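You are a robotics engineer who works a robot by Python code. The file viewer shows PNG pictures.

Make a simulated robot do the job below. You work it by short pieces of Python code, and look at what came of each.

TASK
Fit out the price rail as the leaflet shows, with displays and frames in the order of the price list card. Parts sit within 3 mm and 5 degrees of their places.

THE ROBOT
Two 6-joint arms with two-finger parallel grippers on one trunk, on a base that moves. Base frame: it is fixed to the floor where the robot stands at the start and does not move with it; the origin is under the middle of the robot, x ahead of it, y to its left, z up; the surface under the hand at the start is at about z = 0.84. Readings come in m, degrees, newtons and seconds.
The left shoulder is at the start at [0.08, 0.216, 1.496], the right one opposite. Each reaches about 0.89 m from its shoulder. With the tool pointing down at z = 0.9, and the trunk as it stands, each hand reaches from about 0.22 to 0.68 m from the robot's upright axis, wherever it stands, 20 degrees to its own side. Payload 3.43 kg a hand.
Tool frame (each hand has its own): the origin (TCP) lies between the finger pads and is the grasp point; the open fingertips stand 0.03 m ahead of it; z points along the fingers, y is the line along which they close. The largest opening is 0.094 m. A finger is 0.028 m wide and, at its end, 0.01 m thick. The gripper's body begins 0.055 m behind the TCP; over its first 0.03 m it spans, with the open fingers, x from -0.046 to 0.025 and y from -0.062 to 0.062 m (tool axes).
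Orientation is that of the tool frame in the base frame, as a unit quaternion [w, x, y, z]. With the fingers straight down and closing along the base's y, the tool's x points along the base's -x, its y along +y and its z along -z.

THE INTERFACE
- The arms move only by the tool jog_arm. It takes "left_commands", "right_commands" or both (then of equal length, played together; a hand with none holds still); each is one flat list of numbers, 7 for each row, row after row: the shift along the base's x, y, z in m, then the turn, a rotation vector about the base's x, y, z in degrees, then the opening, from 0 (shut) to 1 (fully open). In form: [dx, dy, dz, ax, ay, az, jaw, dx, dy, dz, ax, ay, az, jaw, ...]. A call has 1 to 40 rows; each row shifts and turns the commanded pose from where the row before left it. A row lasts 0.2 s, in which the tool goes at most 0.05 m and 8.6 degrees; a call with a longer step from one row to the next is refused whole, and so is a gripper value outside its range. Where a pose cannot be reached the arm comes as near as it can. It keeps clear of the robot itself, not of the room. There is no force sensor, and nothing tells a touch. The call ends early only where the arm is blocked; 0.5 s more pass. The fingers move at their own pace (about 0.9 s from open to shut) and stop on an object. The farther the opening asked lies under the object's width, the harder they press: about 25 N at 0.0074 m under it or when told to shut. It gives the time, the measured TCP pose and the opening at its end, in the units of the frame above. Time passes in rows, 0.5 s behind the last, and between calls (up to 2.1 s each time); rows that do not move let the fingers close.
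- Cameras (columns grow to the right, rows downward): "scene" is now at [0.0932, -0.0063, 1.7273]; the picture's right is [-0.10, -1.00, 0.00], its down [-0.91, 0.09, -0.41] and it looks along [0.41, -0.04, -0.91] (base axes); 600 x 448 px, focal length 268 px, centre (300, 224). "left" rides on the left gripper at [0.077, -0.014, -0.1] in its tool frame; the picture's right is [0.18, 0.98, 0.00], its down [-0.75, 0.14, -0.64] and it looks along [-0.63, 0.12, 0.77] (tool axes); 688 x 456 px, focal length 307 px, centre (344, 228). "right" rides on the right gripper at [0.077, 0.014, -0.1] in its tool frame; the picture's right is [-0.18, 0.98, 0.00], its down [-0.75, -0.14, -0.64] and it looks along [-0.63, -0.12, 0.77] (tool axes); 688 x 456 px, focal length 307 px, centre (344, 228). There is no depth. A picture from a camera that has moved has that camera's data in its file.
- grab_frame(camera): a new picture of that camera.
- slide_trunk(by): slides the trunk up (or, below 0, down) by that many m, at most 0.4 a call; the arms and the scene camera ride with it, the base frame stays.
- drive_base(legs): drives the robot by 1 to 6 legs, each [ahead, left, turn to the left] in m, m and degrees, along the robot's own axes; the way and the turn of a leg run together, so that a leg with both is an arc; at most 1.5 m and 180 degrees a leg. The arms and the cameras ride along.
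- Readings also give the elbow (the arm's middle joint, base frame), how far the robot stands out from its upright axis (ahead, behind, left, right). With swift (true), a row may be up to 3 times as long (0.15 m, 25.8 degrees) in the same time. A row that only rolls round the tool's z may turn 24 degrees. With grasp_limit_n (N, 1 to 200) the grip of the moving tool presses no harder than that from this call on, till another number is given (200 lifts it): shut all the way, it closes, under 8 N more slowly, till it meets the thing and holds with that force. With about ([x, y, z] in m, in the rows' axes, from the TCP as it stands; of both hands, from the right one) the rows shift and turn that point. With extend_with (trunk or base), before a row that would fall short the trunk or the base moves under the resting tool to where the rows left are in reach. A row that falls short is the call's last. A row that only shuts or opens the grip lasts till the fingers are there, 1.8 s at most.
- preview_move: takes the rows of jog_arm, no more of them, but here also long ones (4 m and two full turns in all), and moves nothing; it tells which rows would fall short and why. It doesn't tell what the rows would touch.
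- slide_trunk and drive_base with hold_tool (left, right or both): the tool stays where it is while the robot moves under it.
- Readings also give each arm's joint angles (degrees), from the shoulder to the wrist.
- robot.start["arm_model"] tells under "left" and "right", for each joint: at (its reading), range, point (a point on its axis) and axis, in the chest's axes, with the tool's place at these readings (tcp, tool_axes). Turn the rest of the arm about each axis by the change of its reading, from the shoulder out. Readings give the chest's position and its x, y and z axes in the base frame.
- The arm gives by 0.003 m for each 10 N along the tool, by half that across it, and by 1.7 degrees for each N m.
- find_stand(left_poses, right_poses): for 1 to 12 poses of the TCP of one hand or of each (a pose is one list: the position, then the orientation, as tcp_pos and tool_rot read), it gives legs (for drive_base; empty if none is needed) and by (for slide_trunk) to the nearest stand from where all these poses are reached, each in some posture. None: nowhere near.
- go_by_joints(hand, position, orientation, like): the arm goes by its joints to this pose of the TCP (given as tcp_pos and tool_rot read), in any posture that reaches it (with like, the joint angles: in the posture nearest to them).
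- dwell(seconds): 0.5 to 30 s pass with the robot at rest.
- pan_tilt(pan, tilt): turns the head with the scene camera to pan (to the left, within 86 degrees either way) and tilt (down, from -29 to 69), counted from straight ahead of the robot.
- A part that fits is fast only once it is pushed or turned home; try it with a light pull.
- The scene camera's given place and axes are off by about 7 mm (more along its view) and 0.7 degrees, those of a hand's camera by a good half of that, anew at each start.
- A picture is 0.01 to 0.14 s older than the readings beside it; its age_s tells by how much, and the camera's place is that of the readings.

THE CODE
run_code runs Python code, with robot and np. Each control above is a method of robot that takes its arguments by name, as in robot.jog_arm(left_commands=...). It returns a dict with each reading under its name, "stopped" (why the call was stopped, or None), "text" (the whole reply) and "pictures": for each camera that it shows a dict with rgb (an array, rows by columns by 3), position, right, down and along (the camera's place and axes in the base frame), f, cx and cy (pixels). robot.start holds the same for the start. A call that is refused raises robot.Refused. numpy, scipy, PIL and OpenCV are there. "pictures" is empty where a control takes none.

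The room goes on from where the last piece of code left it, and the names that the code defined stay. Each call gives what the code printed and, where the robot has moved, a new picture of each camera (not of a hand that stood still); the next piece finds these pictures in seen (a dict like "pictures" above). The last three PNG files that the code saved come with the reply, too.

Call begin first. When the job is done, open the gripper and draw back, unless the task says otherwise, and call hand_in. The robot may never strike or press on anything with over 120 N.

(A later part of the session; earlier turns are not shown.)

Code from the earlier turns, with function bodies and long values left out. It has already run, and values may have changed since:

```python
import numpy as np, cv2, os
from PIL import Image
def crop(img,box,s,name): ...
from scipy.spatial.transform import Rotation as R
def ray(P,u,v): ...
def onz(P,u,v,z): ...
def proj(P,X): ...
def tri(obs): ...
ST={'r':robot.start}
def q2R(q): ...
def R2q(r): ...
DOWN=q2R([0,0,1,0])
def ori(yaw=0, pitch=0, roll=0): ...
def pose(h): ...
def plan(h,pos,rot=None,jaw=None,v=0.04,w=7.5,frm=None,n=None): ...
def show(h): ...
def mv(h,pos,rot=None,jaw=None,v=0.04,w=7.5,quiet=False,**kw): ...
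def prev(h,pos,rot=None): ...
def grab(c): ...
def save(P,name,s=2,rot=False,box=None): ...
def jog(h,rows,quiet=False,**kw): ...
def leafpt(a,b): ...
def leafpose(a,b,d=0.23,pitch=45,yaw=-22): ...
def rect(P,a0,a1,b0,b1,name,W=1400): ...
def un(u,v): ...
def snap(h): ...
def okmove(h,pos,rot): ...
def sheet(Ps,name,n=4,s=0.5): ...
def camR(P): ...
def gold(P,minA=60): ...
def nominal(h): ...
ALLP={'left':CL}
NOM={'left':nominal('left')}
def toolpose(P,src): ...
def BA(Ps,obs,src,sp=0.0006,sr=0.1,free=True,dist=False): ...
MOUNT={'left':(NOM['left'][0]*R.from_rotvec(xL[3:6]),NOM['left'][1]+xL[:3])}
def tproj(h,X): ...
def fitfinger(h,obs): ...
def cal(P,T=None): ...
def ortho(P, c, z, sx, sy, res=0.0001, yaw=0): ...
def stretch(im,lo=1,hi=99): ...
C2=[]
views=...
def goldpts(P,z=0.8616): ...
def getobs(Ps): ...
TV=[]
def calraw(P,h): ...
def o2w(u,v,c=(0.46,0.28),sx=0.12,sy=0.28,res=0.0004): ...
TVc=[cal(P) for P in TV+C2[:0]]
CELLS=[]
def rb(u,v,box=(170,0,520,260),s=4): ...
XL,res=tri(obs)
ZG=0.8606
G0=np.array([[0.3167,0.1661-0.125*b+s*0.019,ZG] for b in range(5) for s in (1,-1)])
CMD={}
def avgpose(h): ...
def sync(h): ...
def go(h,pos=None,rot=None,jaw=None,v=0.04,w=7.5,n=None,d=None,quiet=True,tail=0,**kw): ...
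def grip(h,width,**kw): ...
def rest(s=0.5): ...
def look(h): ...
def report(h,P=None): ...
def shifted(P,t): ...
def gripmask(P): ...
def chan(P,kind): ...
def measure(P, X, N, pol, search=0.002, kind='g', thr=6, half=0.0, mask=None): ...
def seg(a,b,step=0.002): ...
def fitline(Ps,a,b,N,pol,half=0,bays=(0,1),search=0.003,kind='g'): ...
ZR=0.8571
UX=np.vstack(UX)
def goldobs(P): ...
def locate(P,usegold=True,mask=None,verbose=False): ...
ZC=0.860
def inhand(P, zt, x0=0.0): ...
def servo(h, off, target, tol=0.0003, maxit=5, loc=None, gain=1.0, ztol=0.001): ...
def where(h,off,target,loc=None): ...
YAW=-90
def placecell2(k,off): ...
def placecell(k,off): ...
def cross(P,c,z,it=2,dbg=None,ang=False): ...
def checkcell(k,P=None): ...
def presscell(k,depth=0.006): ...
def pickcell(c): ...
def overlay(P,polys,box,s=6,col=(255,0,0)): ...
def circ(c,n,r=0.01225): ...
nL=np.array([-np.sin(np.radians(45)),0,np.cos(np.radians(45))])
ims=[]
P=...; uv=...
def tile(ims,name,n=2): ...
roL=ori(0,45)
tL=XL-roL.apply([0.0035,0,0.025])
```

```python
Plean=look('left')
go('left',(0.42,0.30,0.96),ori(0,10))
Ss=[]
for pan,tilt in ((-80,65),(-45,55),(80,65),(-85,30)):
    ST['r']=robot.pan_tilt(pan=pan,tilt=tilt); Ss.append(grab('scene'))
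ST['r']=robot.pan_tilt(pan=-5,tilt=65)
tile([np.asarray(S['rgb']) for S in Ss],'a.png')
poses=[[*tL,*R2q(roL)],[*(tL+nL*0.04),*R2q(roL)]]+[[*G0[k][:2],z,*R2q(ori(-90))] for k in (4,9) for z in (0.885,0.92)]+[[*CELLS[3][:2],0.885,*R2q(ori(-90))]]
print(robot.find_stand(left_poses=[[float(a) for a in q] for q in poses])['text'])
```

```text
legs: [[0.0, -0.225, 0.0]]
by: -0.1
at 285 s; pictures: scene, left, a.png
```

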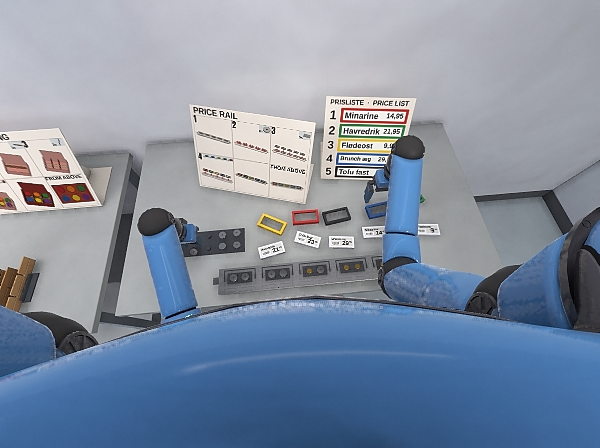

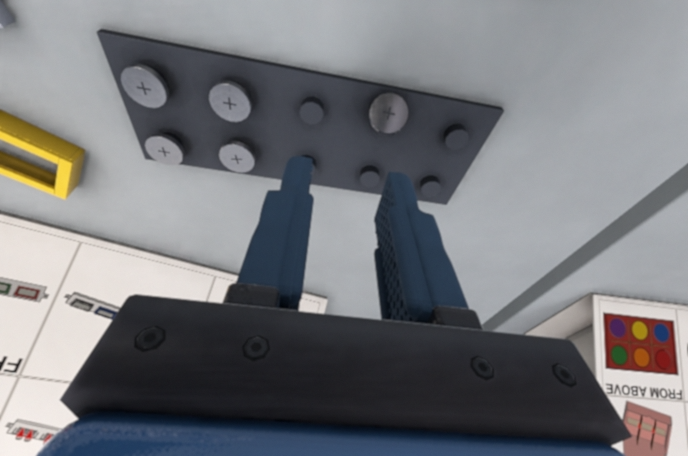

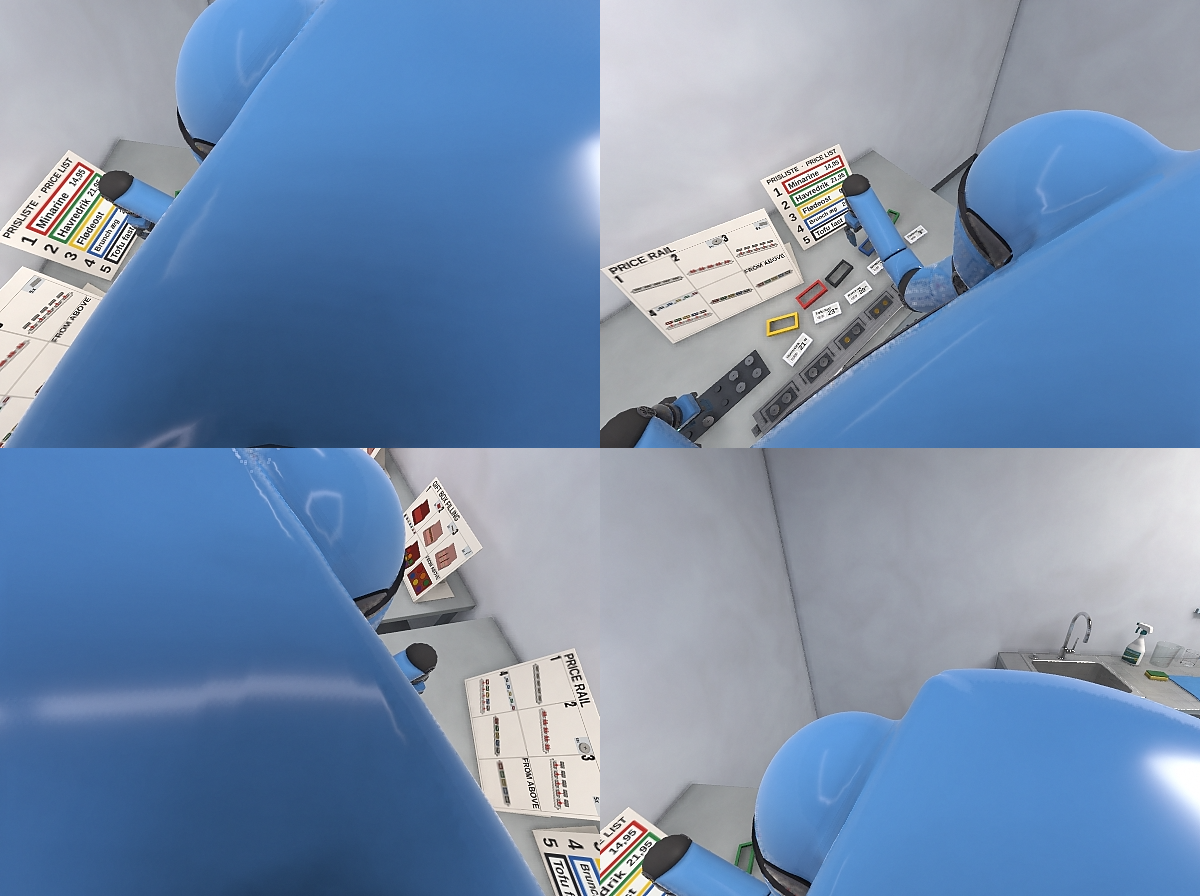

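```python
sync('right')
go('right',(0.42,-0.30,0.97))
CR=[]
views=[((0.34,-0.27,0.95),0,0,0),((0.34,-0.27,0.98),0,0,0),((0.36,-0.27,0.95),0,20,0),((0.345,-0.21,0.905),0,0,0),((0.345,-0.334,0.91),0,25,0),((0.31,-0.27,0.94),0,-15,0),((0.34,-0.23,0.95),0,0,20),((0.34,-0.31,0.95),0,0,-20),
 ((0.33,-0.26,0.95),40,0,0),((0.317,-0.30,0.905),90,0,0),((0.317,-0.305,0.91),90,22,0),((0.32,-0.24,0.95),90,0,0),((0.32,-0.25,0.95),130,0,0),((0.33,-0.27,0.95),40,10,0),((0.33,-0.28,0.95),-40,0,0),((0.317,-0.24,0.905),-90,0,0),((0.317,-0.24,0.91),-90,22,0),((0.32,-0.29,0.95),-90,0,0),((0.30,-0.30,0.96),-130,0,0)]
for pos,yaw,pi,ro in views:
    if not okmove('right',pos,ori(yaw,pi,ro)): print('skip',pos,yaw,pi,ro); continue
    go('right',pos,ori(yaw,pi,ro)); rest()
    CR.append(snap('right'))
sheet(CR,'a.png')
```

```text
Traceback (most recent call last):
  File "code40", line 2, in <module>
    sync('right')
    ~~~~^^^^^^^^^
  File "code20", line 8, in sync
    CMD[h]=avgpose(h)
           ~~~~~~~^^^
  File "code20", line 6, in avgpose
    P=snap(h); return toolpose(P,'avg')
                      ~~~~~~~~^^^^^^^^^
  File "code13", line 21, in toolpose
    Rn,tn=NOM[P['h']]
          ~~~^^^^^^^^
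KeyError: 'right'
at 285 s; pictures: none, as the robot has not moved
```

```python
Mn=NOM['left'][0].as_matrix(); Mr=np.diag([1,-1,1])@Mn@np.diag([-1,1,1])
NOM['right']=(R.from_matrix(Mr),NOM['left'][1]*[1,-1,1]); MOUNT['right']=NOM['right']
sync('right')
go('right',(0.42,-0.30,0.97))
CR=[]
views=[((0.34,-0.27,0.95),0,0,0),((0.34,-0.27,0.98),0,0,0),((0.36,-0.27,0.95),0,20,0),((0.345,-0.21,0.905),0,0,0),((0.345,-0.334,0.91),0,25,0),((0.31,-0.27,0.94),0,-15,0),((0.34,-0.23,0.95),0,0,20),((0.34,-0.31,0.95),0,0,-20),
 ((0.33,-0.26,0.95),40,0,0),((0.317,-0.30,0.905),90,0,0),((0.317,-0.305,0.91),90,22,0),((0.32,-0.24,0.95),90,0,0),((0.32,-0.25,0.95),130,0,0),((0.33,-0.27,0.95),40,10,0),((0.33,-0.28,0.95),-40,0,0),((0.317,-0.24,0.905),-90,0,0),((0.317,-0.24,0.91),-90,22,0),((0.32,-0.29,0.95),-90,0,0),((0.30,-0.30,0.96),-130,0,0)]
for pos,yaw,pi,ro in views:
    if not okmove('right',pos,ori(yaw,pi,ro)): print('skip',pos,yaw,pi,ro); continue
    go('right',pos,ori(yaw,pi,ro)); rest()
    CR.append(snap('right'))
sheet(CR,'a.png')
```

```text
skip (0.345, -0.334, 0.91) 0 25 0
at 321 s; pictures: scene, right, a.png
```

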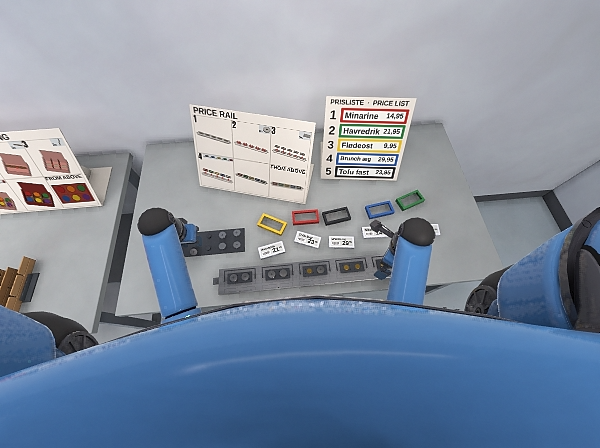

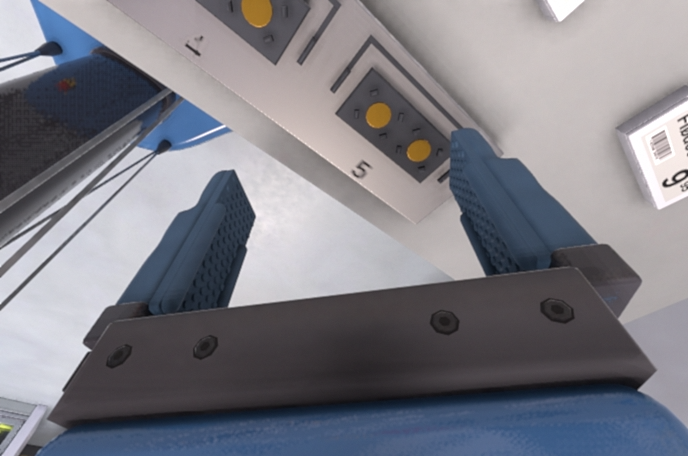

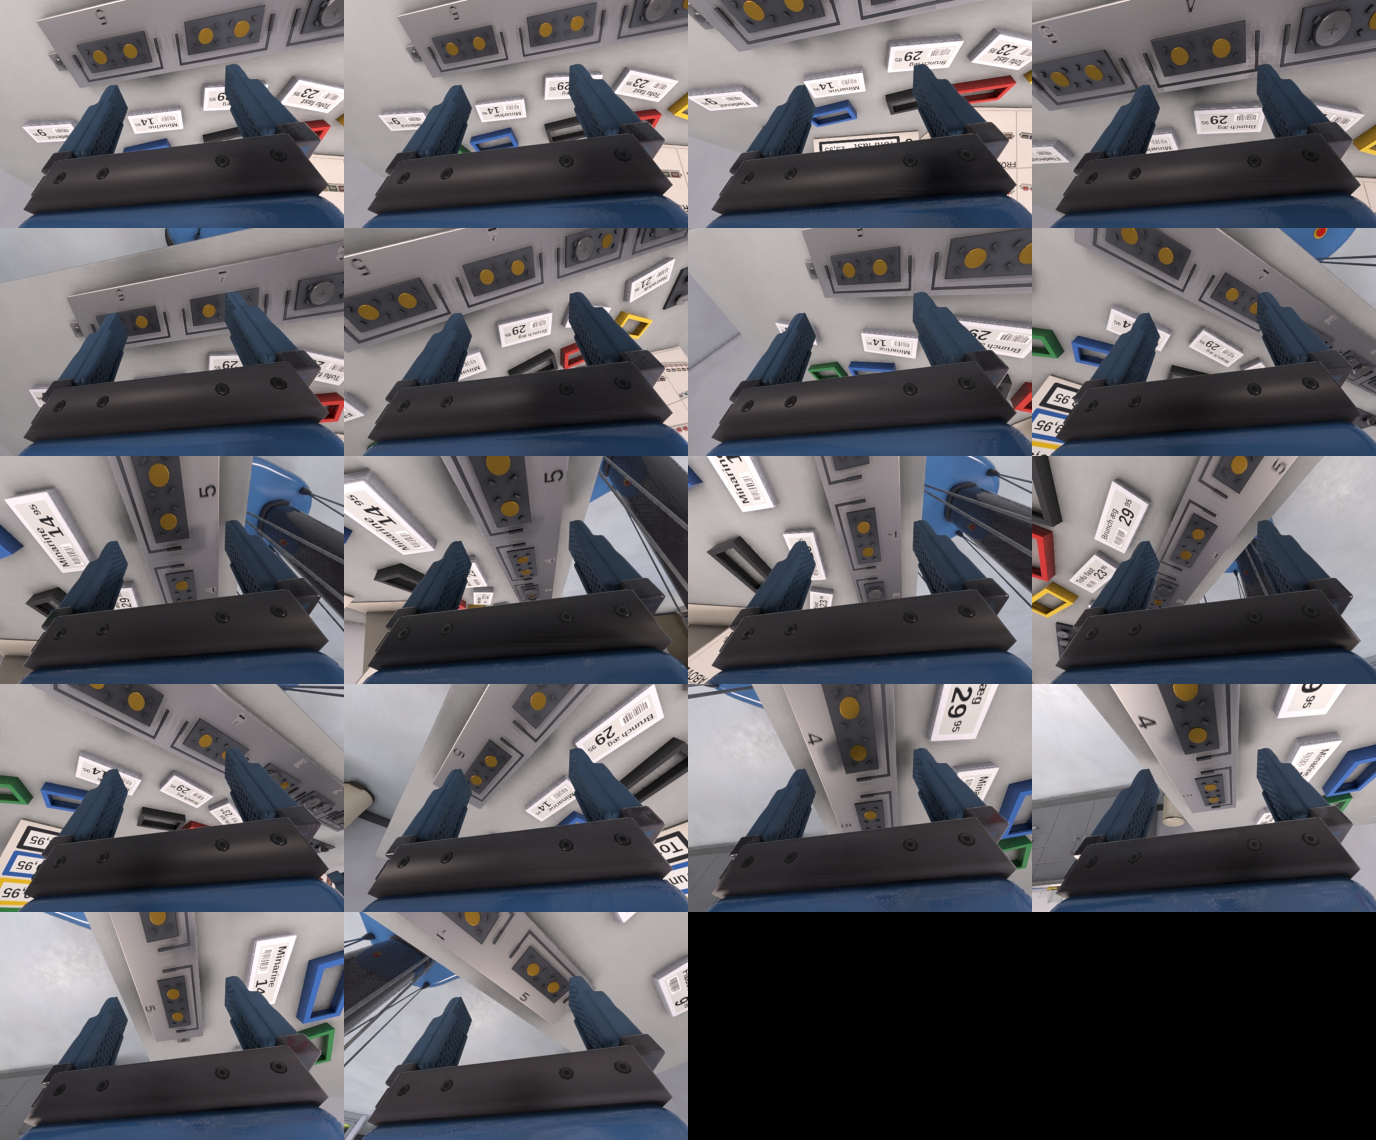

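```python
ALLP['right']=CR; print(nominal('right')[1],NOM['right'][1],np.degrees((NOM['right'][0].inv()*nominal('right')[0]).as_rotvec()))
NOM['right']=nominal('right');MOUNT['right']=NOM['right']
def getobs2(Ps,tol=0.0006):
    obs=[]
    for i,P in enumerate(Ps):
        for c,rad,ev,uv in goldpts(cal(P),ZG):
            if abs(rad-0.008)<tol and ev[1]-ev[0]<0.0004 and abs(ev[0]-rad)<0.00025:
                k=np.argmin(np.linalg.norm(G0-c,axis=1))
                if np.linalg.norm(G0[k]-c)<0.012: obs.append((i,k,uv))
    return obs
obsR=getobs2(CR);xR=BA(CR,obsR,'avg');print(G0+xR[8:38].reshape(10,3)); 
MOUNT['right']=(NOM['right'][0]*R.from_rotvec(xR[3:6]),NOM['right'][1]+xR[:3])
go('right',(0.33,-0.33,0.96),ori(-60));go('right',(0.36,-0.50,0.96),ori(0))
go('right',(0.33,-0.56,0.93),ori(-30))
FR=[]
for j in (1,0.6,0.26):
    jog('right',[[0,0,0,0,0,0,j]],quiet=True); rest()
    FR.append(snap('right')); print(FR[-1]['w'])
grip('right',0.094)
tile([cv2.resize(np.asarray(P['rgb'])[110:240,200:500].astype(np.uint8),None,fx=4,fy=4,interpolation=cv2.INTER_CUBIC) for P in FR],'a.png',1)
```

```text
[ 0.077   0.0147 -0.0995] [ 0.0767  0.0151 -0.0998] [0.017  0.0582 0.0145]
avg cost 35.4 nobs 90 px rms 0.045304903480134065 mount [ 0.0719  0.0129 -0.0929] [0.0216 0.077  0.1501] sd [0.4581 0.3783 0.923 ] f,k [-0. -0.]
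  pose dev [0.4033 0.2873 0.3871] [0.0222 0.0146 0.0242]
[[ 0.3167  0.1851  0.8593]
 [ 0.3167  0.1471  0.8593]
 [ 0.3167  0.0601  0.8593]
 [ 0.3167  0.0221  0.8593]
 [ 0.3169 -0.0647  0.8593]
 [ 0.3167 -0.1029  0.8593]
 [ 0.3167 -0.1897  0.8593]
 [ 0.3167 -0.2276  0.8592]
 [ 0.3165 -0.3142  0.8593]
 [ 0.3165 -0.352   0.8592]]
0.0941
0.056
0.024
at 331 s; pictures: scene, right, a.png
```

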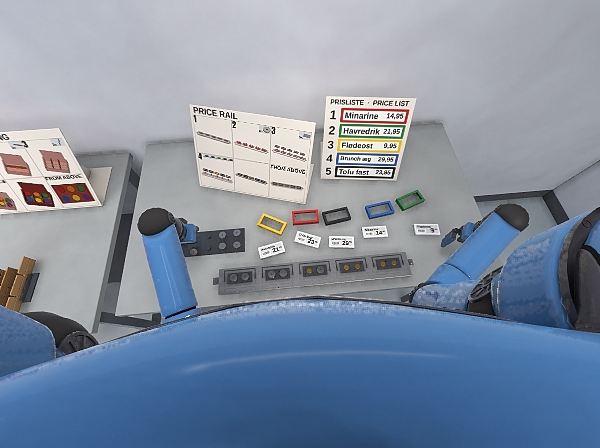

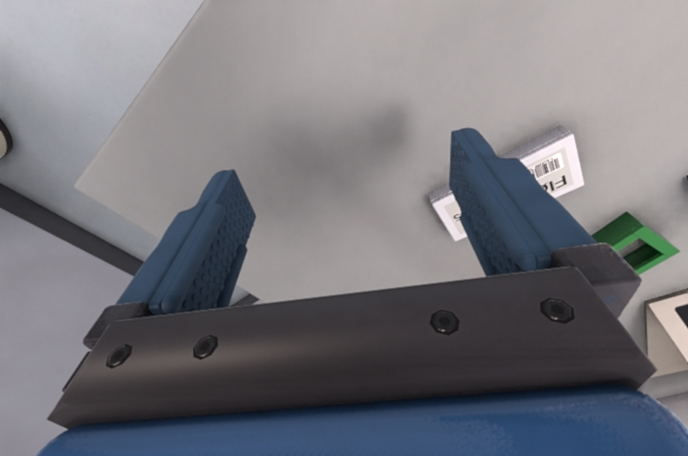

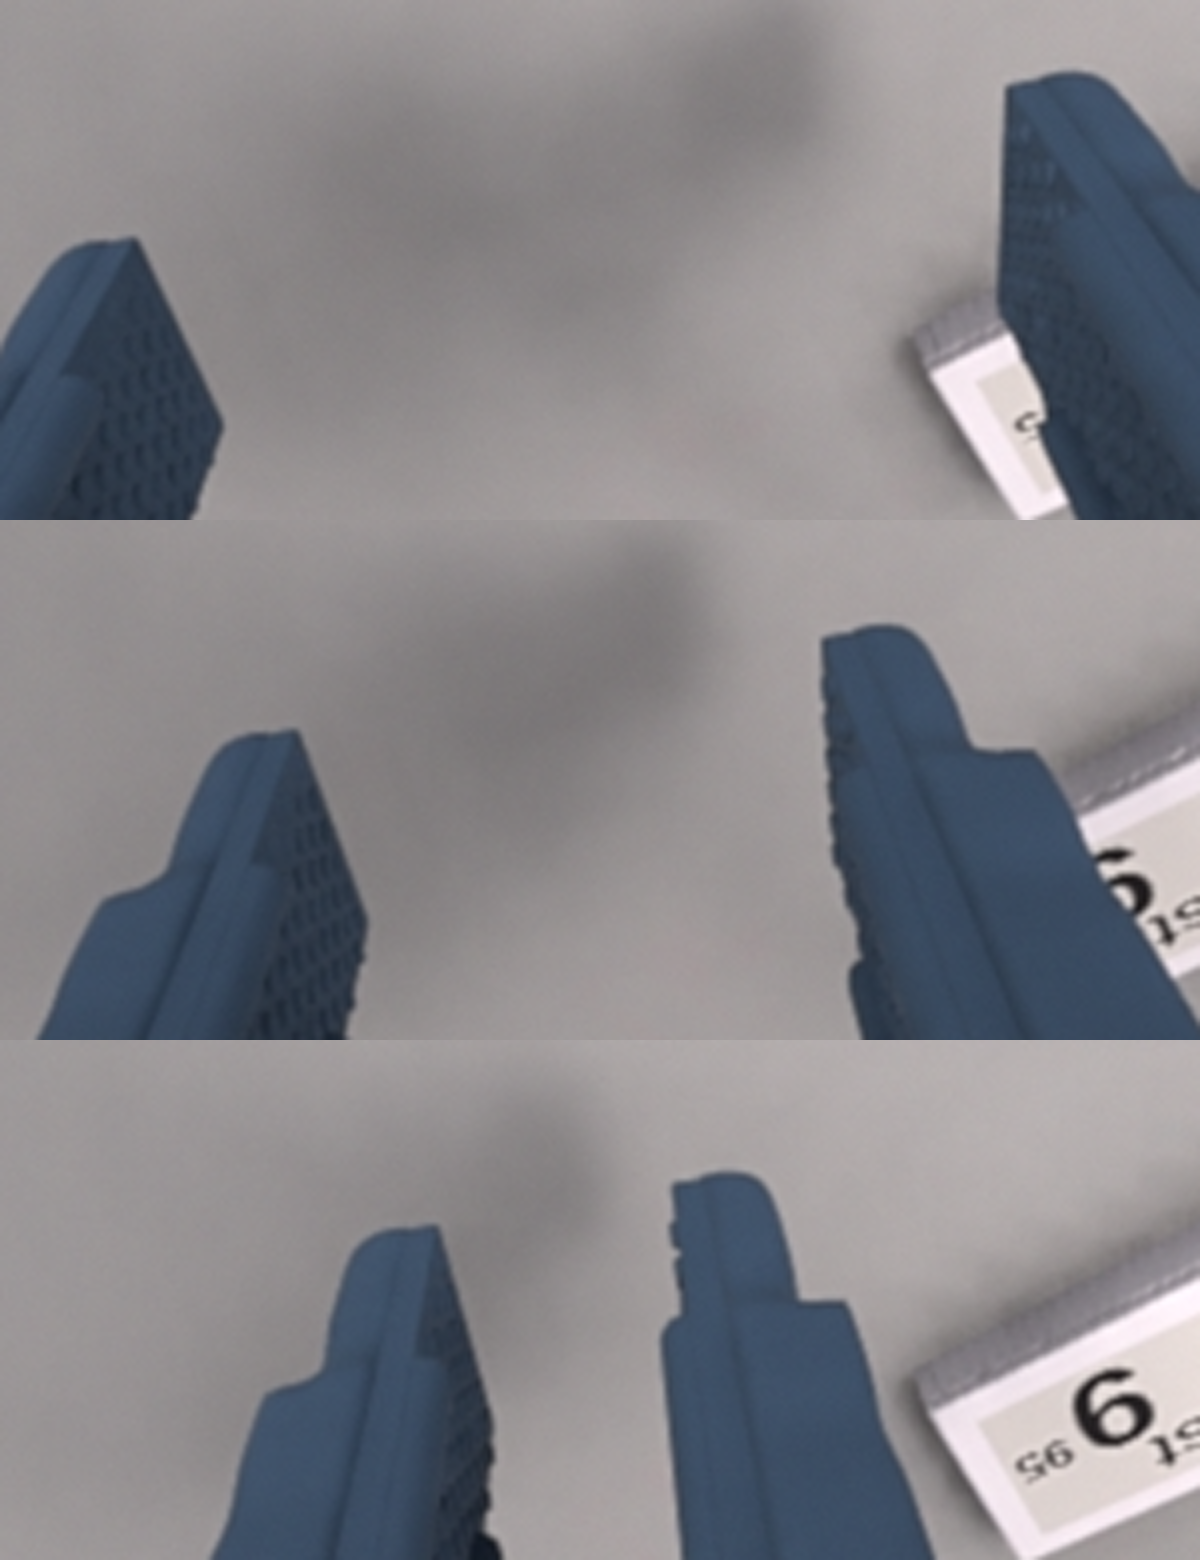

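```python
MOUNT['right']=(MOUNT['right'][0],MOUNT['right'][1]+[0,0,-0.0011])
def u4(u,v): return (200+u/4,110+v/4)
fitfinger('right',[(0.0941,-1,u4(136,238)),(0.0941,1,u4(1006,87)),(0.056,-1,u4(297,210)),(0.056,1,u4(821,118)),(0.024,-1,u4(438,185)),(0.024,1,u4(672,144))])
fitfinger('right',[(0.0941,-1,u4(224,427)),(0.0941,1,u4(998,302)),(0.056,-1,u4(368,400))])
fitfinger('left',[(0.0943,-1,(240.5,147)),(0.0943,1,(453.5,182.5)),(0.066,-1,(273.5,152.5)),(0.066,1,(424.5,177.5)),(0.0422,-1,(301.5,157)),(0.0422,1,(399,173.5)),(0.024,-1,(322.5,160.5)),(0.024,1,(379,170.5))])
for Q in CR[::3]:
    t,n,e=locate(cal(Q));print(np.round(t*1000,2),n,round(e,2))
go('right',(0.42,-0.40,1.04),ori(0,15))
go('left',(0.44,0.30,1.04),ori(0,15))
r=robot.drive_base(legs=[[-0.03,-0.225,0]]);ST['r']=r;print(r['text'])
r=robot.slide_trunk(by=-0.06);ST['r']=r;print(r['text'])
sync('left');sync('right')
```

```text
[13.5067 -0.193  29.1428  0.8017] [ 0.   0.2  0.1 -0.4  0.2  0.   0.  -0.   0.   0.1 -0.4  0.1  0.8]
[-12.2943  -0.0898  27.6439   0.2623] [-0.4 -0.7 -0.   0.3  0.4  0.3  0.3]
[13.9484 -0.3898 27.897   0.731 ] [-0.6  0.1 -0.  -0.2  0.3  0.2 -0.3 -0.   0.2  0.3 -0.  -0.2  0.1  0.2  0.3 -0.4  0.7]
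[0.22 0.15 1.66] (79, 45, 4) 0.07
[ 0.07 -0.6   1.45] (79, 39, 4) 0.13
[-0.36 -1.15  1.07] (56, 27, 3) 0.03
[ 0.26 -0.87  0.73] (54, 18, 1) 0.06
[-0.22 -0.67  1.42] (57, 18, 2) 0.04
[ 0.23 -0.57  1.01] (51, 18, 2) 0.04
t: 336.3
left_tcp_pos: [0.4101, 0.0706, 1.0414]
left_tool_rot: [0.129, 0.003, 0.992, 0.0]
left_width: 0.0331
left_joint angles: [15.1, -3.0, 0.0, 119.1, 4.0, -101.8, -14.1]
left_elbow: [0.0699, -0.0048, 1.1341]
right_tcp_pos: [0.3874, -0.6285, 1.0403]
right_tool_rot: [0.129, 0.002, 0.992, 0.001]
right_width: 0.0941
right_joint angles: [32.7, 0.3, 0.0, 115.6, 8.1, -103.3, -29.9]
right_elbow: [0.0803, -0.4645, 1.1317]
trunk travel left (down, up): [-0.827, 0.013]
robot x, y, heading: [-0.0332, -0.2256, -0.0]
stands out: [0.47, 0.363, 0.36, 0.463]
chest position: [-0.0314, -0.2273, 1.4971]
chest axes: [[1.0, -0.0018, 0.0002], [0.0018, 1.0, 0.0015], [-0.0002, -0.0015, 1.0]]
head pan, tilt: [-5.1, 64.9]
t: 337.6
left_tcp_pos: [0.4106, 0.0714, 0.9809]
left_tool_rot: [0.129, 0.003, 0.992, -0.001]
left_width: 0.0331
left_joint angles: [15.1, -3.1, 0.0, 119.2, 4.0, -101.8, -14.1]
left_elbow: [0.0678, -0.0054, 1.0705]
right_tcp_pos: [0.3881, -0.6267, 0.9806]
right_tool_rot: [0.129, 0.002, 0.992, 0.0]
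right_width: 0.0941
right_joint angles: [32.7, 0.3, 0.0, 115.6, 8.1, -103.3, -29.9]
right_elbow: [0.0823, -0.4628, 1.0745]
trunk travel left (down, up): [-0.767, 0.073]
robot x, y, heading: [-0.0331, -0.2253, -0.0]
stands out: [0.47, 0.363, 0.36, 0.462]
chest position: [-0.03, -0.2268, 1.4354]
chest axes: [[1.0, -0.0016, -0.0001], [0.0016, 1.0, 0.0003], [0.0001, -0.0003, 1.0]]
head pan, tilt: [-5.1, 64.9]
at 338 s; pictures: scene, right, left
```

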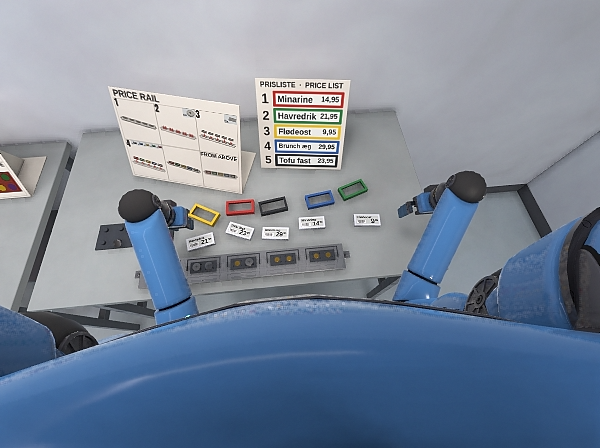

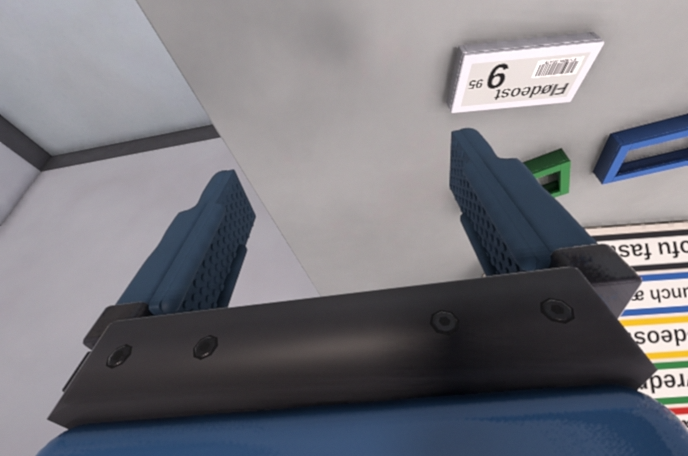

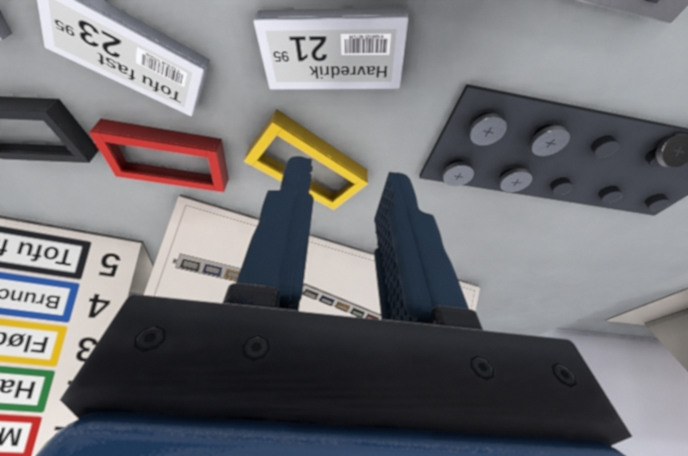

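```python
MOUNT['left']=(MOUNT['left'][0],MOUNT['left'][1]+[0,0,0.002])
MOUNT['right']=(MOUNT['right'][0],MOUNT['right'][1]+[0,0,0.0009])
ZG-=0.002;ZR-=0.002;ZC-=0.002;G0[:,2]=ZG;UX[:,2]=ZR;tip=np.array([0,0,0.031])
for Q in CR[::4]+C2:
    t,n,e=locate(cal(Q));print(np.round(t*1000,2),n,round(e,2))
def pickcell(c):
    h='left'
    z0=CMD[h][0][2]
    if z0<0.915: go(h,d=(0,0,0.918-z0),v=0.015)
    go(h,(c[0],c[1],0.918),ori(YAW),jaw=0.033/0.094)
    go(h,(c[0],c[1],0.898),v=0.01)
    for i in range(3):
        P=look(h);X,mx,sp=cross(P,c,ZC);rel=X-P['T'][0]
        print('  hover rel',np.round(rel*1000,2),round(float(mx),2))
        assert np.linalg.norm(X[:2]-c[:2])<0.005 and mx>0.5
        if np.hypot(*rel[:2])<0.001: break
        go(h,d=(rel[0]*0.7,rel[1]*0.7,0))
    go(h,d=(rel[0]*0.5,rel[1]*0.5,rel[2]+0.0274),v=0.005)
    P0=look(h);X,mx,sp=cross(P0,c,ZC);rel=X-P0['T'][0];print('  low rel',np.round(rel*1000,2))
    if -rel[2]>0.0282:
        go(h,d=(0,0,rel[2]+0.0272));P0=look(h);X,mx,sp=cross(P0,c,ZC);rel=X-P0['T'][0];print('  low rel',np.round(rel*1000,2))
    w=grip(h,0); P1=look(h)
    zt=(P0['T'][0][2]+P1['T'][0][2])/2-ZC
    go(h,d=(0,0,0.033),v=0.01)
    P2=look(h); cand=[inhand(Q,zt) for Q in (P1,P2)]
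    print('  w',w,P2['w'],'zt',round(zt*1000,2),[(np.round(a*1000,2),round(float(b),2)) for a,b,s in cand])
    assert 0.022<P2['w']<0.0245
    good=[a for a,b,s in cand if b>0.55 and abs(a[1]+0.0003)<0.0008]
    return good[-1],P2
def placecell2(k,off):
    h='left';tg=G0[k];top=tg+[0,0,0.0055]
    P,err=servo(h,off,top+[0,0,0.006],tol=0.0007,ztol=0.0015,gain=0.6,maxit=3)
    go(h,d=(err[0]*0.5,err[1]*0.5,err[2]-0.0025),v=0.002)
    P,e=where(h,off,top)
    if np.hypot(*e[:2])>0.0006:
        P,err=servo(h,off,top+[0,0,0.0035],tol=0.0006,ztol=0.0015,gain=0.55,maxit=4); e=-err+[0,0,0.0035]
    go(h,d=(-e[0]*0.4,-e[1]*0.4,-e[2]-0.004),v=0.002,tail=2)
    P,e=where(h,off,top)
    assert e[2]<0.0012,'not down'
    go(h,d=(0,0,0.002));grip(h,0.032)
    go(h,d=(0,0,0.012),v=0.005)
    return P
def rotP(P,Rr,c):
    Q={k:P[k] for k in ('rgb','f','cx','cy')}
    Q['position']=Rr.apply(P['position']-c)
    for k in ('right','down','along'): Q[k]=Rr.apply(P[k])
    return Q
TVc=[cal(P) for P in TV]+[cal(Plean['raw'])]
XL=XL+[0,0,-0.002]
for it in range(2):
    Rr=R.from_euler('y',42,degrees=True); obs=[]
    for P in TVc[1:]:
        X,q,_=cross(rotP(P,Rr,XL),(0,0),0)
        if q>0.6: obs.append((P,*proj(P,XL+Rr.inv().apply(X))))
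    XL,res=tri(obs);print(XL,res)
ims=[]
for tl in (36,40,44):
    nL=np.array([-np.sin(np.radians(tl)),0,np.cos(np.radians(tl))])
    for P in (TVc[5],TVc[1],TVc[2]):
        Rr=R.from_euler('y',tl,degrees=True);X,q,_=cross(rotP(P,Rr,XL),(0,0),0);c=XL+Rr.inv().apply(X)
        uv=proj(P,XL); ims.append(overlay(P,[circ(c,nL),circ(c-nL*0.005,nL)],(uv[0]-45,uv[1]-45,uv[0]+45,uv[1]+45),5))
tile(ims,'a.png',3)
```

```text
[0.22 0.15 0.56] (79, 45, 4) 0.07
[-0.78 -0.43 -0.74] (44, 24, 2) 0.06
[-0.78 -1.13 -1.15] (42, 18, 3) 0.04
[-0.35 -0.77  0.33] (57, 18, 2) 0.04
[ 0.92 -0.43 -0.49] (39, 27, 2) 0.04
[ 0.53 -0.47 -0.37] (57, 25, 3) 0.03
[-0.75 -0.6   0.33] (53, 27, 2) 0.05
[-0.27  0.16 -1.01] (54, 18, 2) 0.03
[-0.66  0.15  0.18] (49, 18, 3) 0.03
[-0.45 -0.84 -0.09] (23, 9, 2) 0.04
[0.4219 0.3248 0.8566] [array([-0.7,  0.9]), array([0.5, 1.6]), array([0.6, 0.3]), array([-0.1, -1.3]), array([-2.4,  0.2]), array([0.3, 0.6])]
[0.4219 0.3248 0.8566] [array([-0.7,  0.9]), array([0.5, 1.6]), array([0.6, 0.3]), array([-0.1, -1.3]), array([-2.4,  0.2]), array([0.3, 0.6])]
at 338 s; pictures: a.png
```

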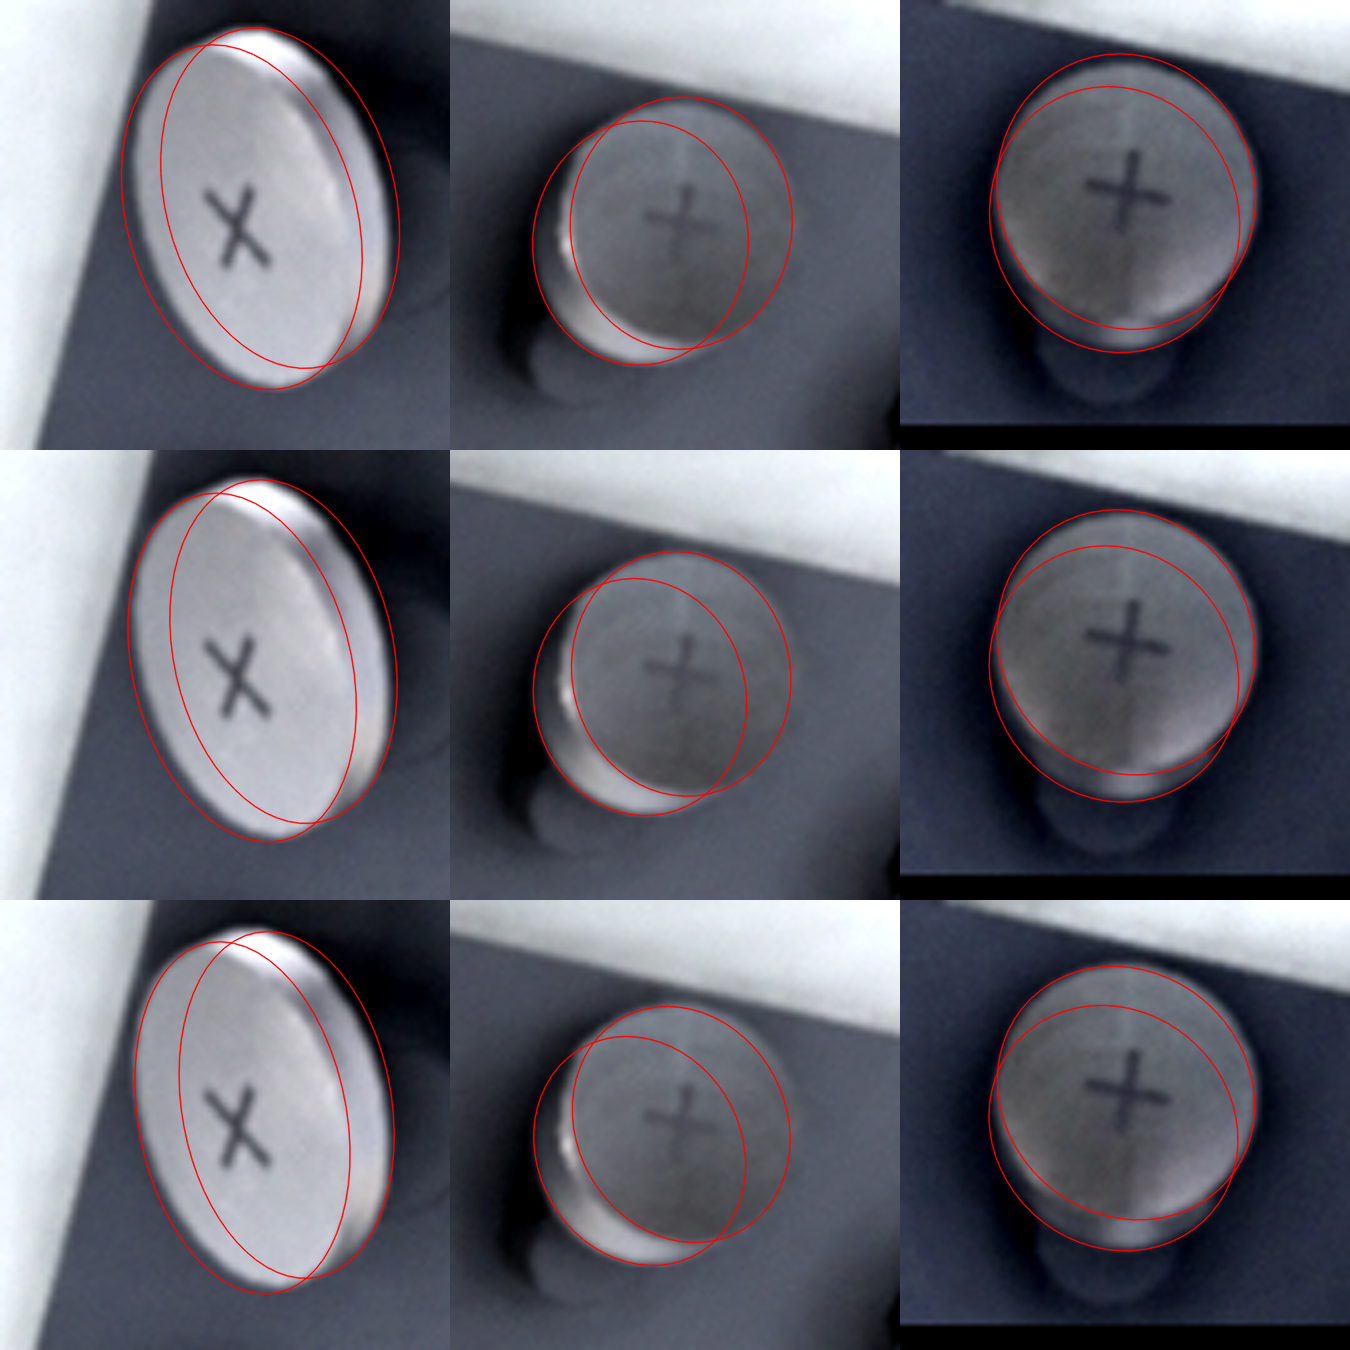

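```python
go('left',(0.35,0.14,0.94),ori(0));rest()
P=look('left');print(locate(P))
nL=R.from_euler('z',3,degrees=True).apply([-np.sin(np.radians(43)),0,np.cos(np.radians(43))])
roL=ori(3,43);tL=XL-roL.apply([0.0035,0,0.027])
go('left',(0.40,0.30,0.94),ori(0,15))
prev('left',tL+nL*0.03+[0,0,0.01],roL);prev('left',tL,roL)
go('left',tL+nL*0.03+[0,0,0.01],roL)
go('left',tL+nL*0.02,v=0.01)
def leancheck():
    P=look('left');Rr=(roL*DOWN.inv()).inv()
    X,q,_=cross(rotP(P,Rr,XL),(0,0),0);c=XL+Rr.inv().apply(X)
    rel=P['T'][1].inv().apply(c-P['T'][0]);print('cell-XL',(c-XL)*1000,'in tool',rel*1000,q,'read-cmd',(P['T'][0]-CMD['left'][0])*1000)
    uv=proj(P,XL)
    Image.fromarray(overlay(P,[circ(c,nL),circ(c-nL*0.005,nL)],(uv[0]-70,uv[1]-60,uv[0]+70,uv[1]+60),7)).save('b.png')
    return P,c,rel
P,c,rel=leancheck()
```

```text
(array([ 0.0001, -0.0004,  0.0003]), (64, 44, 0), np.float64(0.06330400464642227))
every row is in reach
every row is in reach
cell-XL [ 0.1229 -1.5233  0.0401] in tool [ 3.623  -0.5319 45.7294] 0.83254063 read-cmd [ 1.2818 -0.8454 -0.6202]
at 343 s; pictures: scene, left, b.png
```

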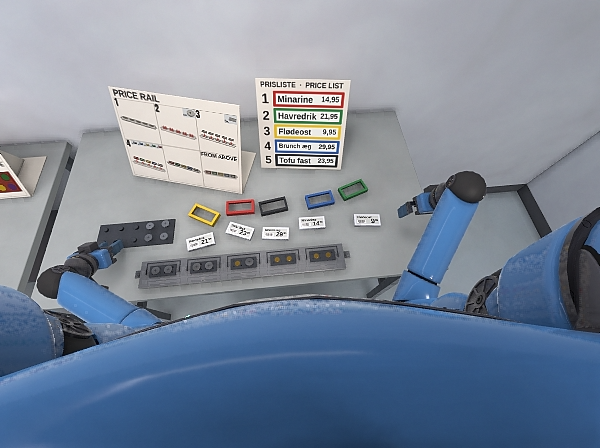

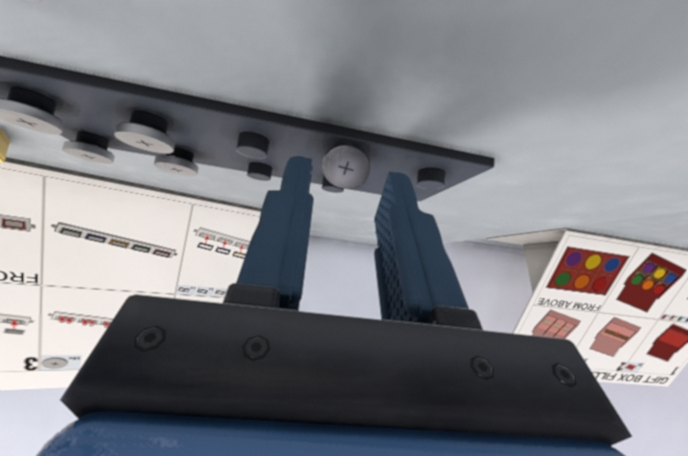

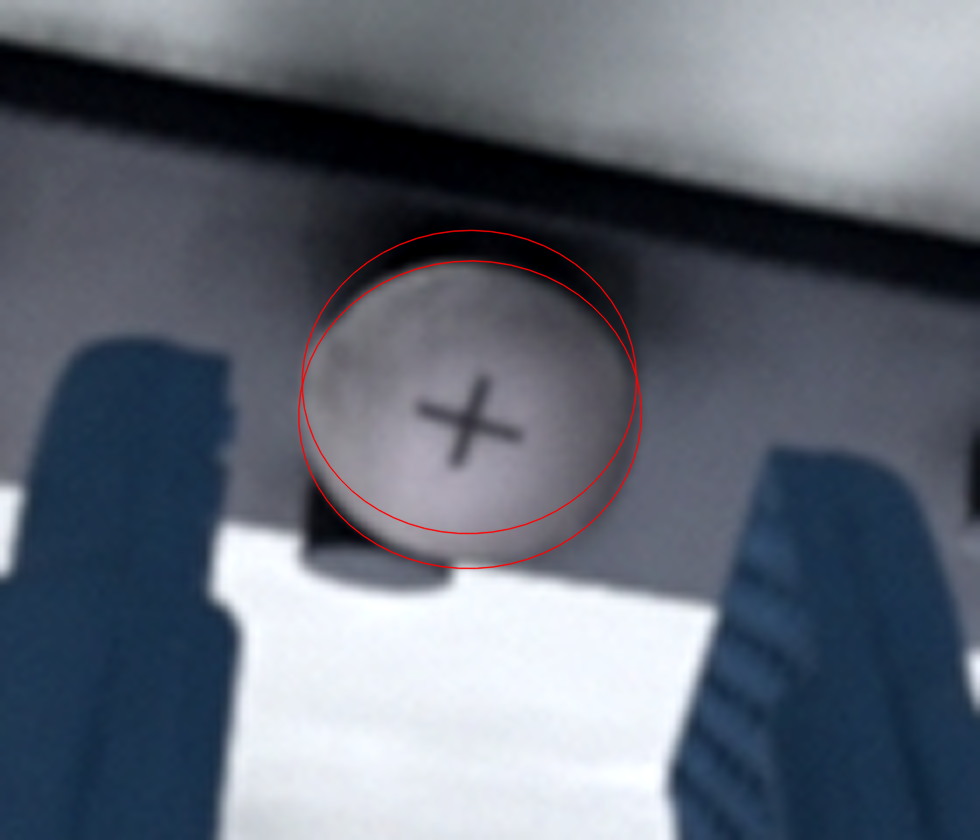

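```python
go('left',d=-nL*0.010,v=0.003);P,c,rel=leancheck();print(P['position'],(P['T'][1]*roL.inv()).as_rotvec(degrees=True))
go('left',d=roL.apply([0,(rel[1]+0.0003)*0.6,rel[2]-0.027]),v=0.003);P,c,rel=leancheck();print(P['position'],(P['T'][1]*roL.inv()).as_rotvec(degrees=True))
assert abs(rel[2]-0.027)<0.0013 and abs(rel[1])<0.0015
print(grip('left',0))
P1,c,rel=leancheck();ztL=rel[2]
go('left',d=nL*0.015+[0,0,0.015],v=0.005)
P2=look('left');print(P2['w'],inhand(P2,ztL,0.0035))
save(P2,'a.png',6,False,(270,120,430,260))
```

```text
cell-XL [-0.0718 -0.6093 -0.0966] in tool [ 3.9012 -0.2505 36.7831] 0.8297728 read-cmd [ 0.5684 -0.3541  0.1764]
[0.2817 0.3005 0.9013] [-0.0383  0.4079  0.098 ]
cell-XL [-0.559  -0.6569 -0.5526] in tool [ 3.8823 -0.9249 26.5688] 0.82234293 read-cmd [ 0.2601  0.3026 -0.666 ]
[0.2881 0.3017 0.8932] [-0.1036  0.3767  0.0459]
0.0227
cell-XL [0.3237 0.0787 0.3053] in tool [ 3.0766 -0.6739 26.6838] 0.8184905 read-cmd [ 0.3864  0.7858 -0.3417]
0.0233 (array([ 0.0031, -0.0007,  0.0267]), np.float32(0.8199993), 0.0022)
at 348 s; pictures: scene, left, b.png, a.png
```

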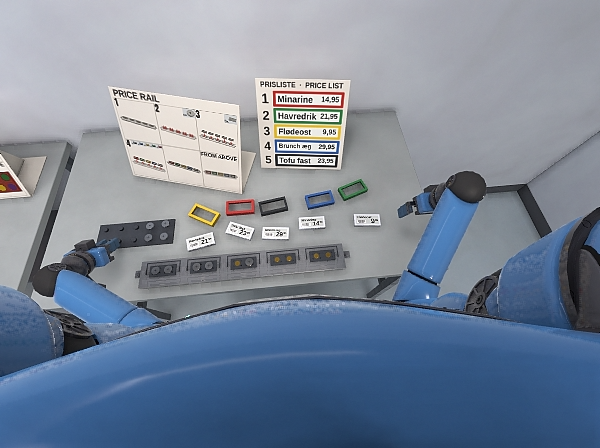

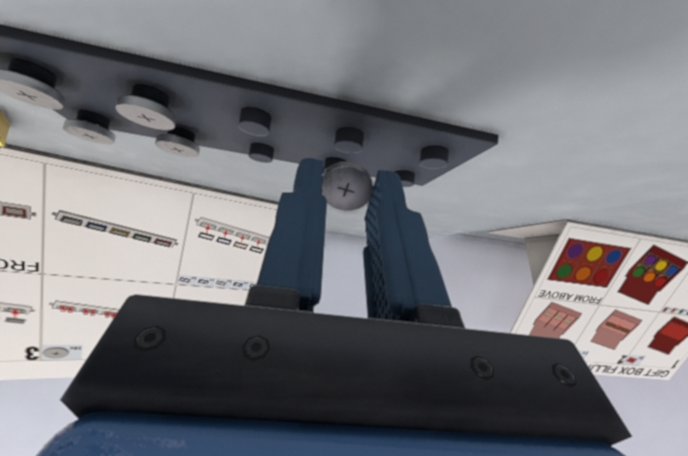

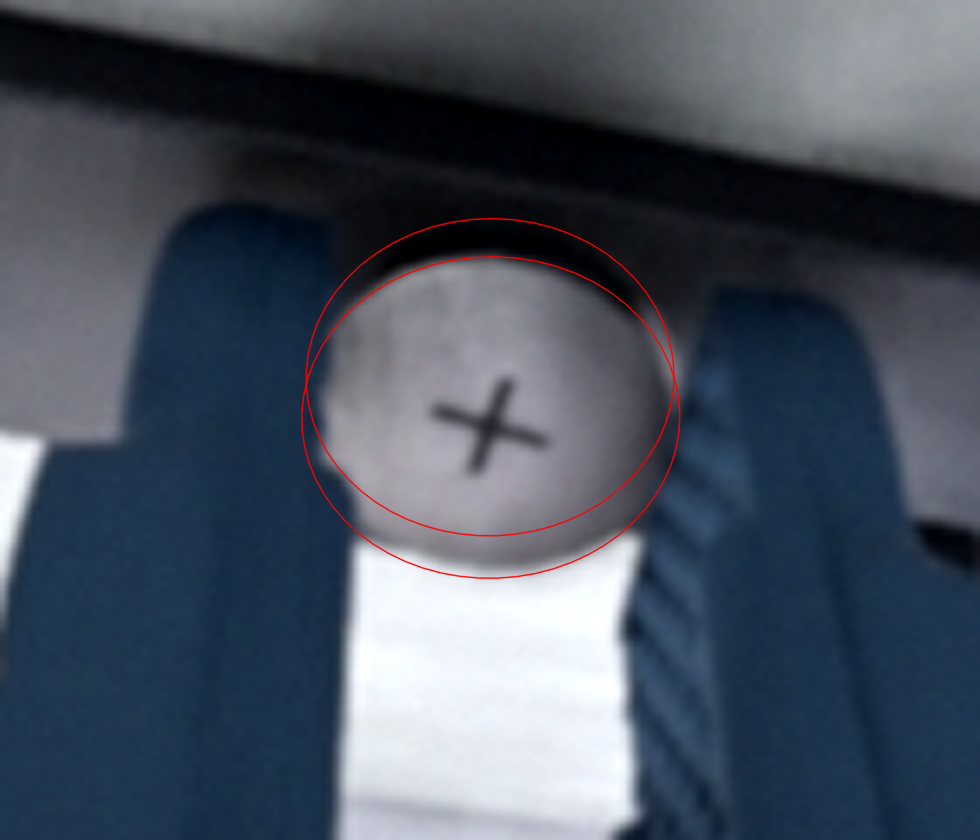

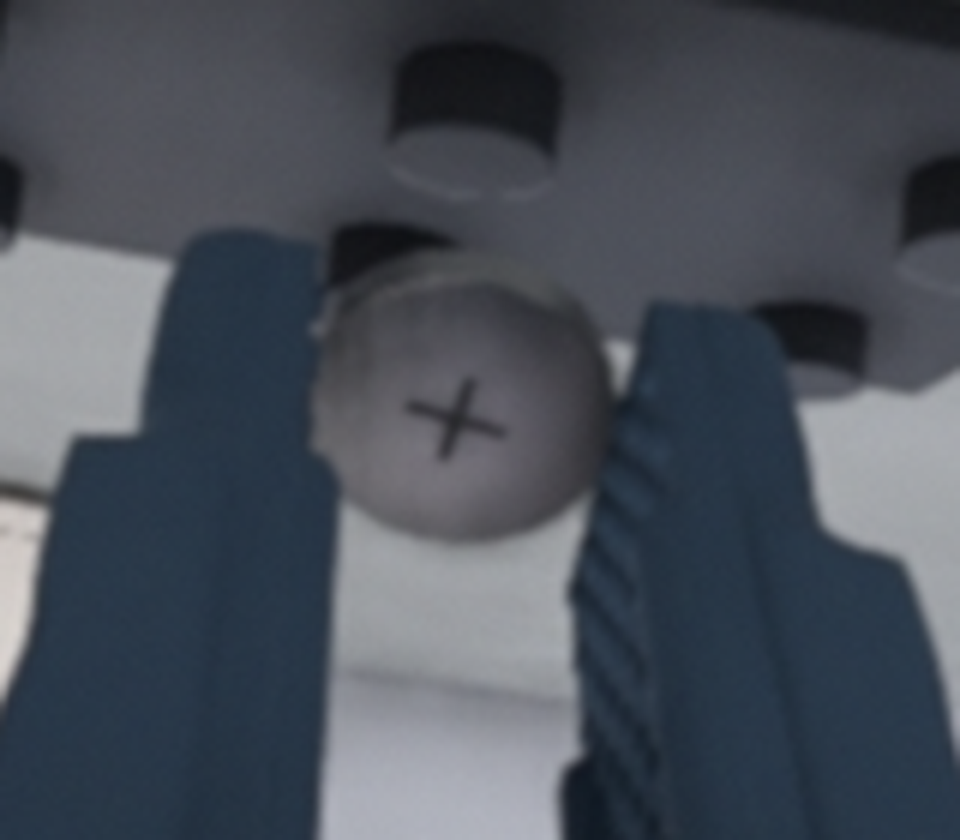

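```python
offL=np.array([0.0031,-0.0005,0.0272])
post=np.array([0.4336,0.2763,ZC])
go('left',d=(0,0,0.02))
go('left',(0.43,0.29,0.925),ori(0,0))
go('left',post-ori(0).apply(offL)+[0,0,0.008],v=0.01)
P=look('left');pt=P['T'][0]+P['T'][1].apply(offL);print((pt-post)*1000)
Image.fromarray(overlay(P,[circ(post-[0,0,0.005],[0,0,1],0.0075)],(270,120,430,260),6)).save('a.png')
e=pt-post
go('left',d=(-e[0],-e[1],-e[2]+0.002),v=0.002)
for i in range(3):
    P=look('left');pt=P['T'][0]+P['T'][1].apply(offL);print((pt-post)*1000,(P['T'][0]-CMD['left'][0])*1000,inhand(P,0.0272,0.003))
    if i<2: go('left',d=(0,0,-0.002),v=0.002)
```

```text
[-0.3497  0.6147  7.2409]
[ 0.4752 -0.8195  1.9395] [ 0.1909 -0.2216 -0.8268] (array([ 0.003 , -0.0003,  0.0272]), np.float32(0.8127161), 0.0022)
[0.0393 0.0698 0.9448] [-0.2758  0.6692  0.182 ] (array([ 0.003 , -0.0003,  0.0272]), np.float32(0.8087924), 0.0022)
[0.0754 0.0912 0.876 ] [-0.2477  0.6449  2.115 ] (array([ 0.003 , -0.0003,  0.0272]), np.float32(0.81287885), 0.0022)
at 354 s; pictures: scene, left, a.png
```

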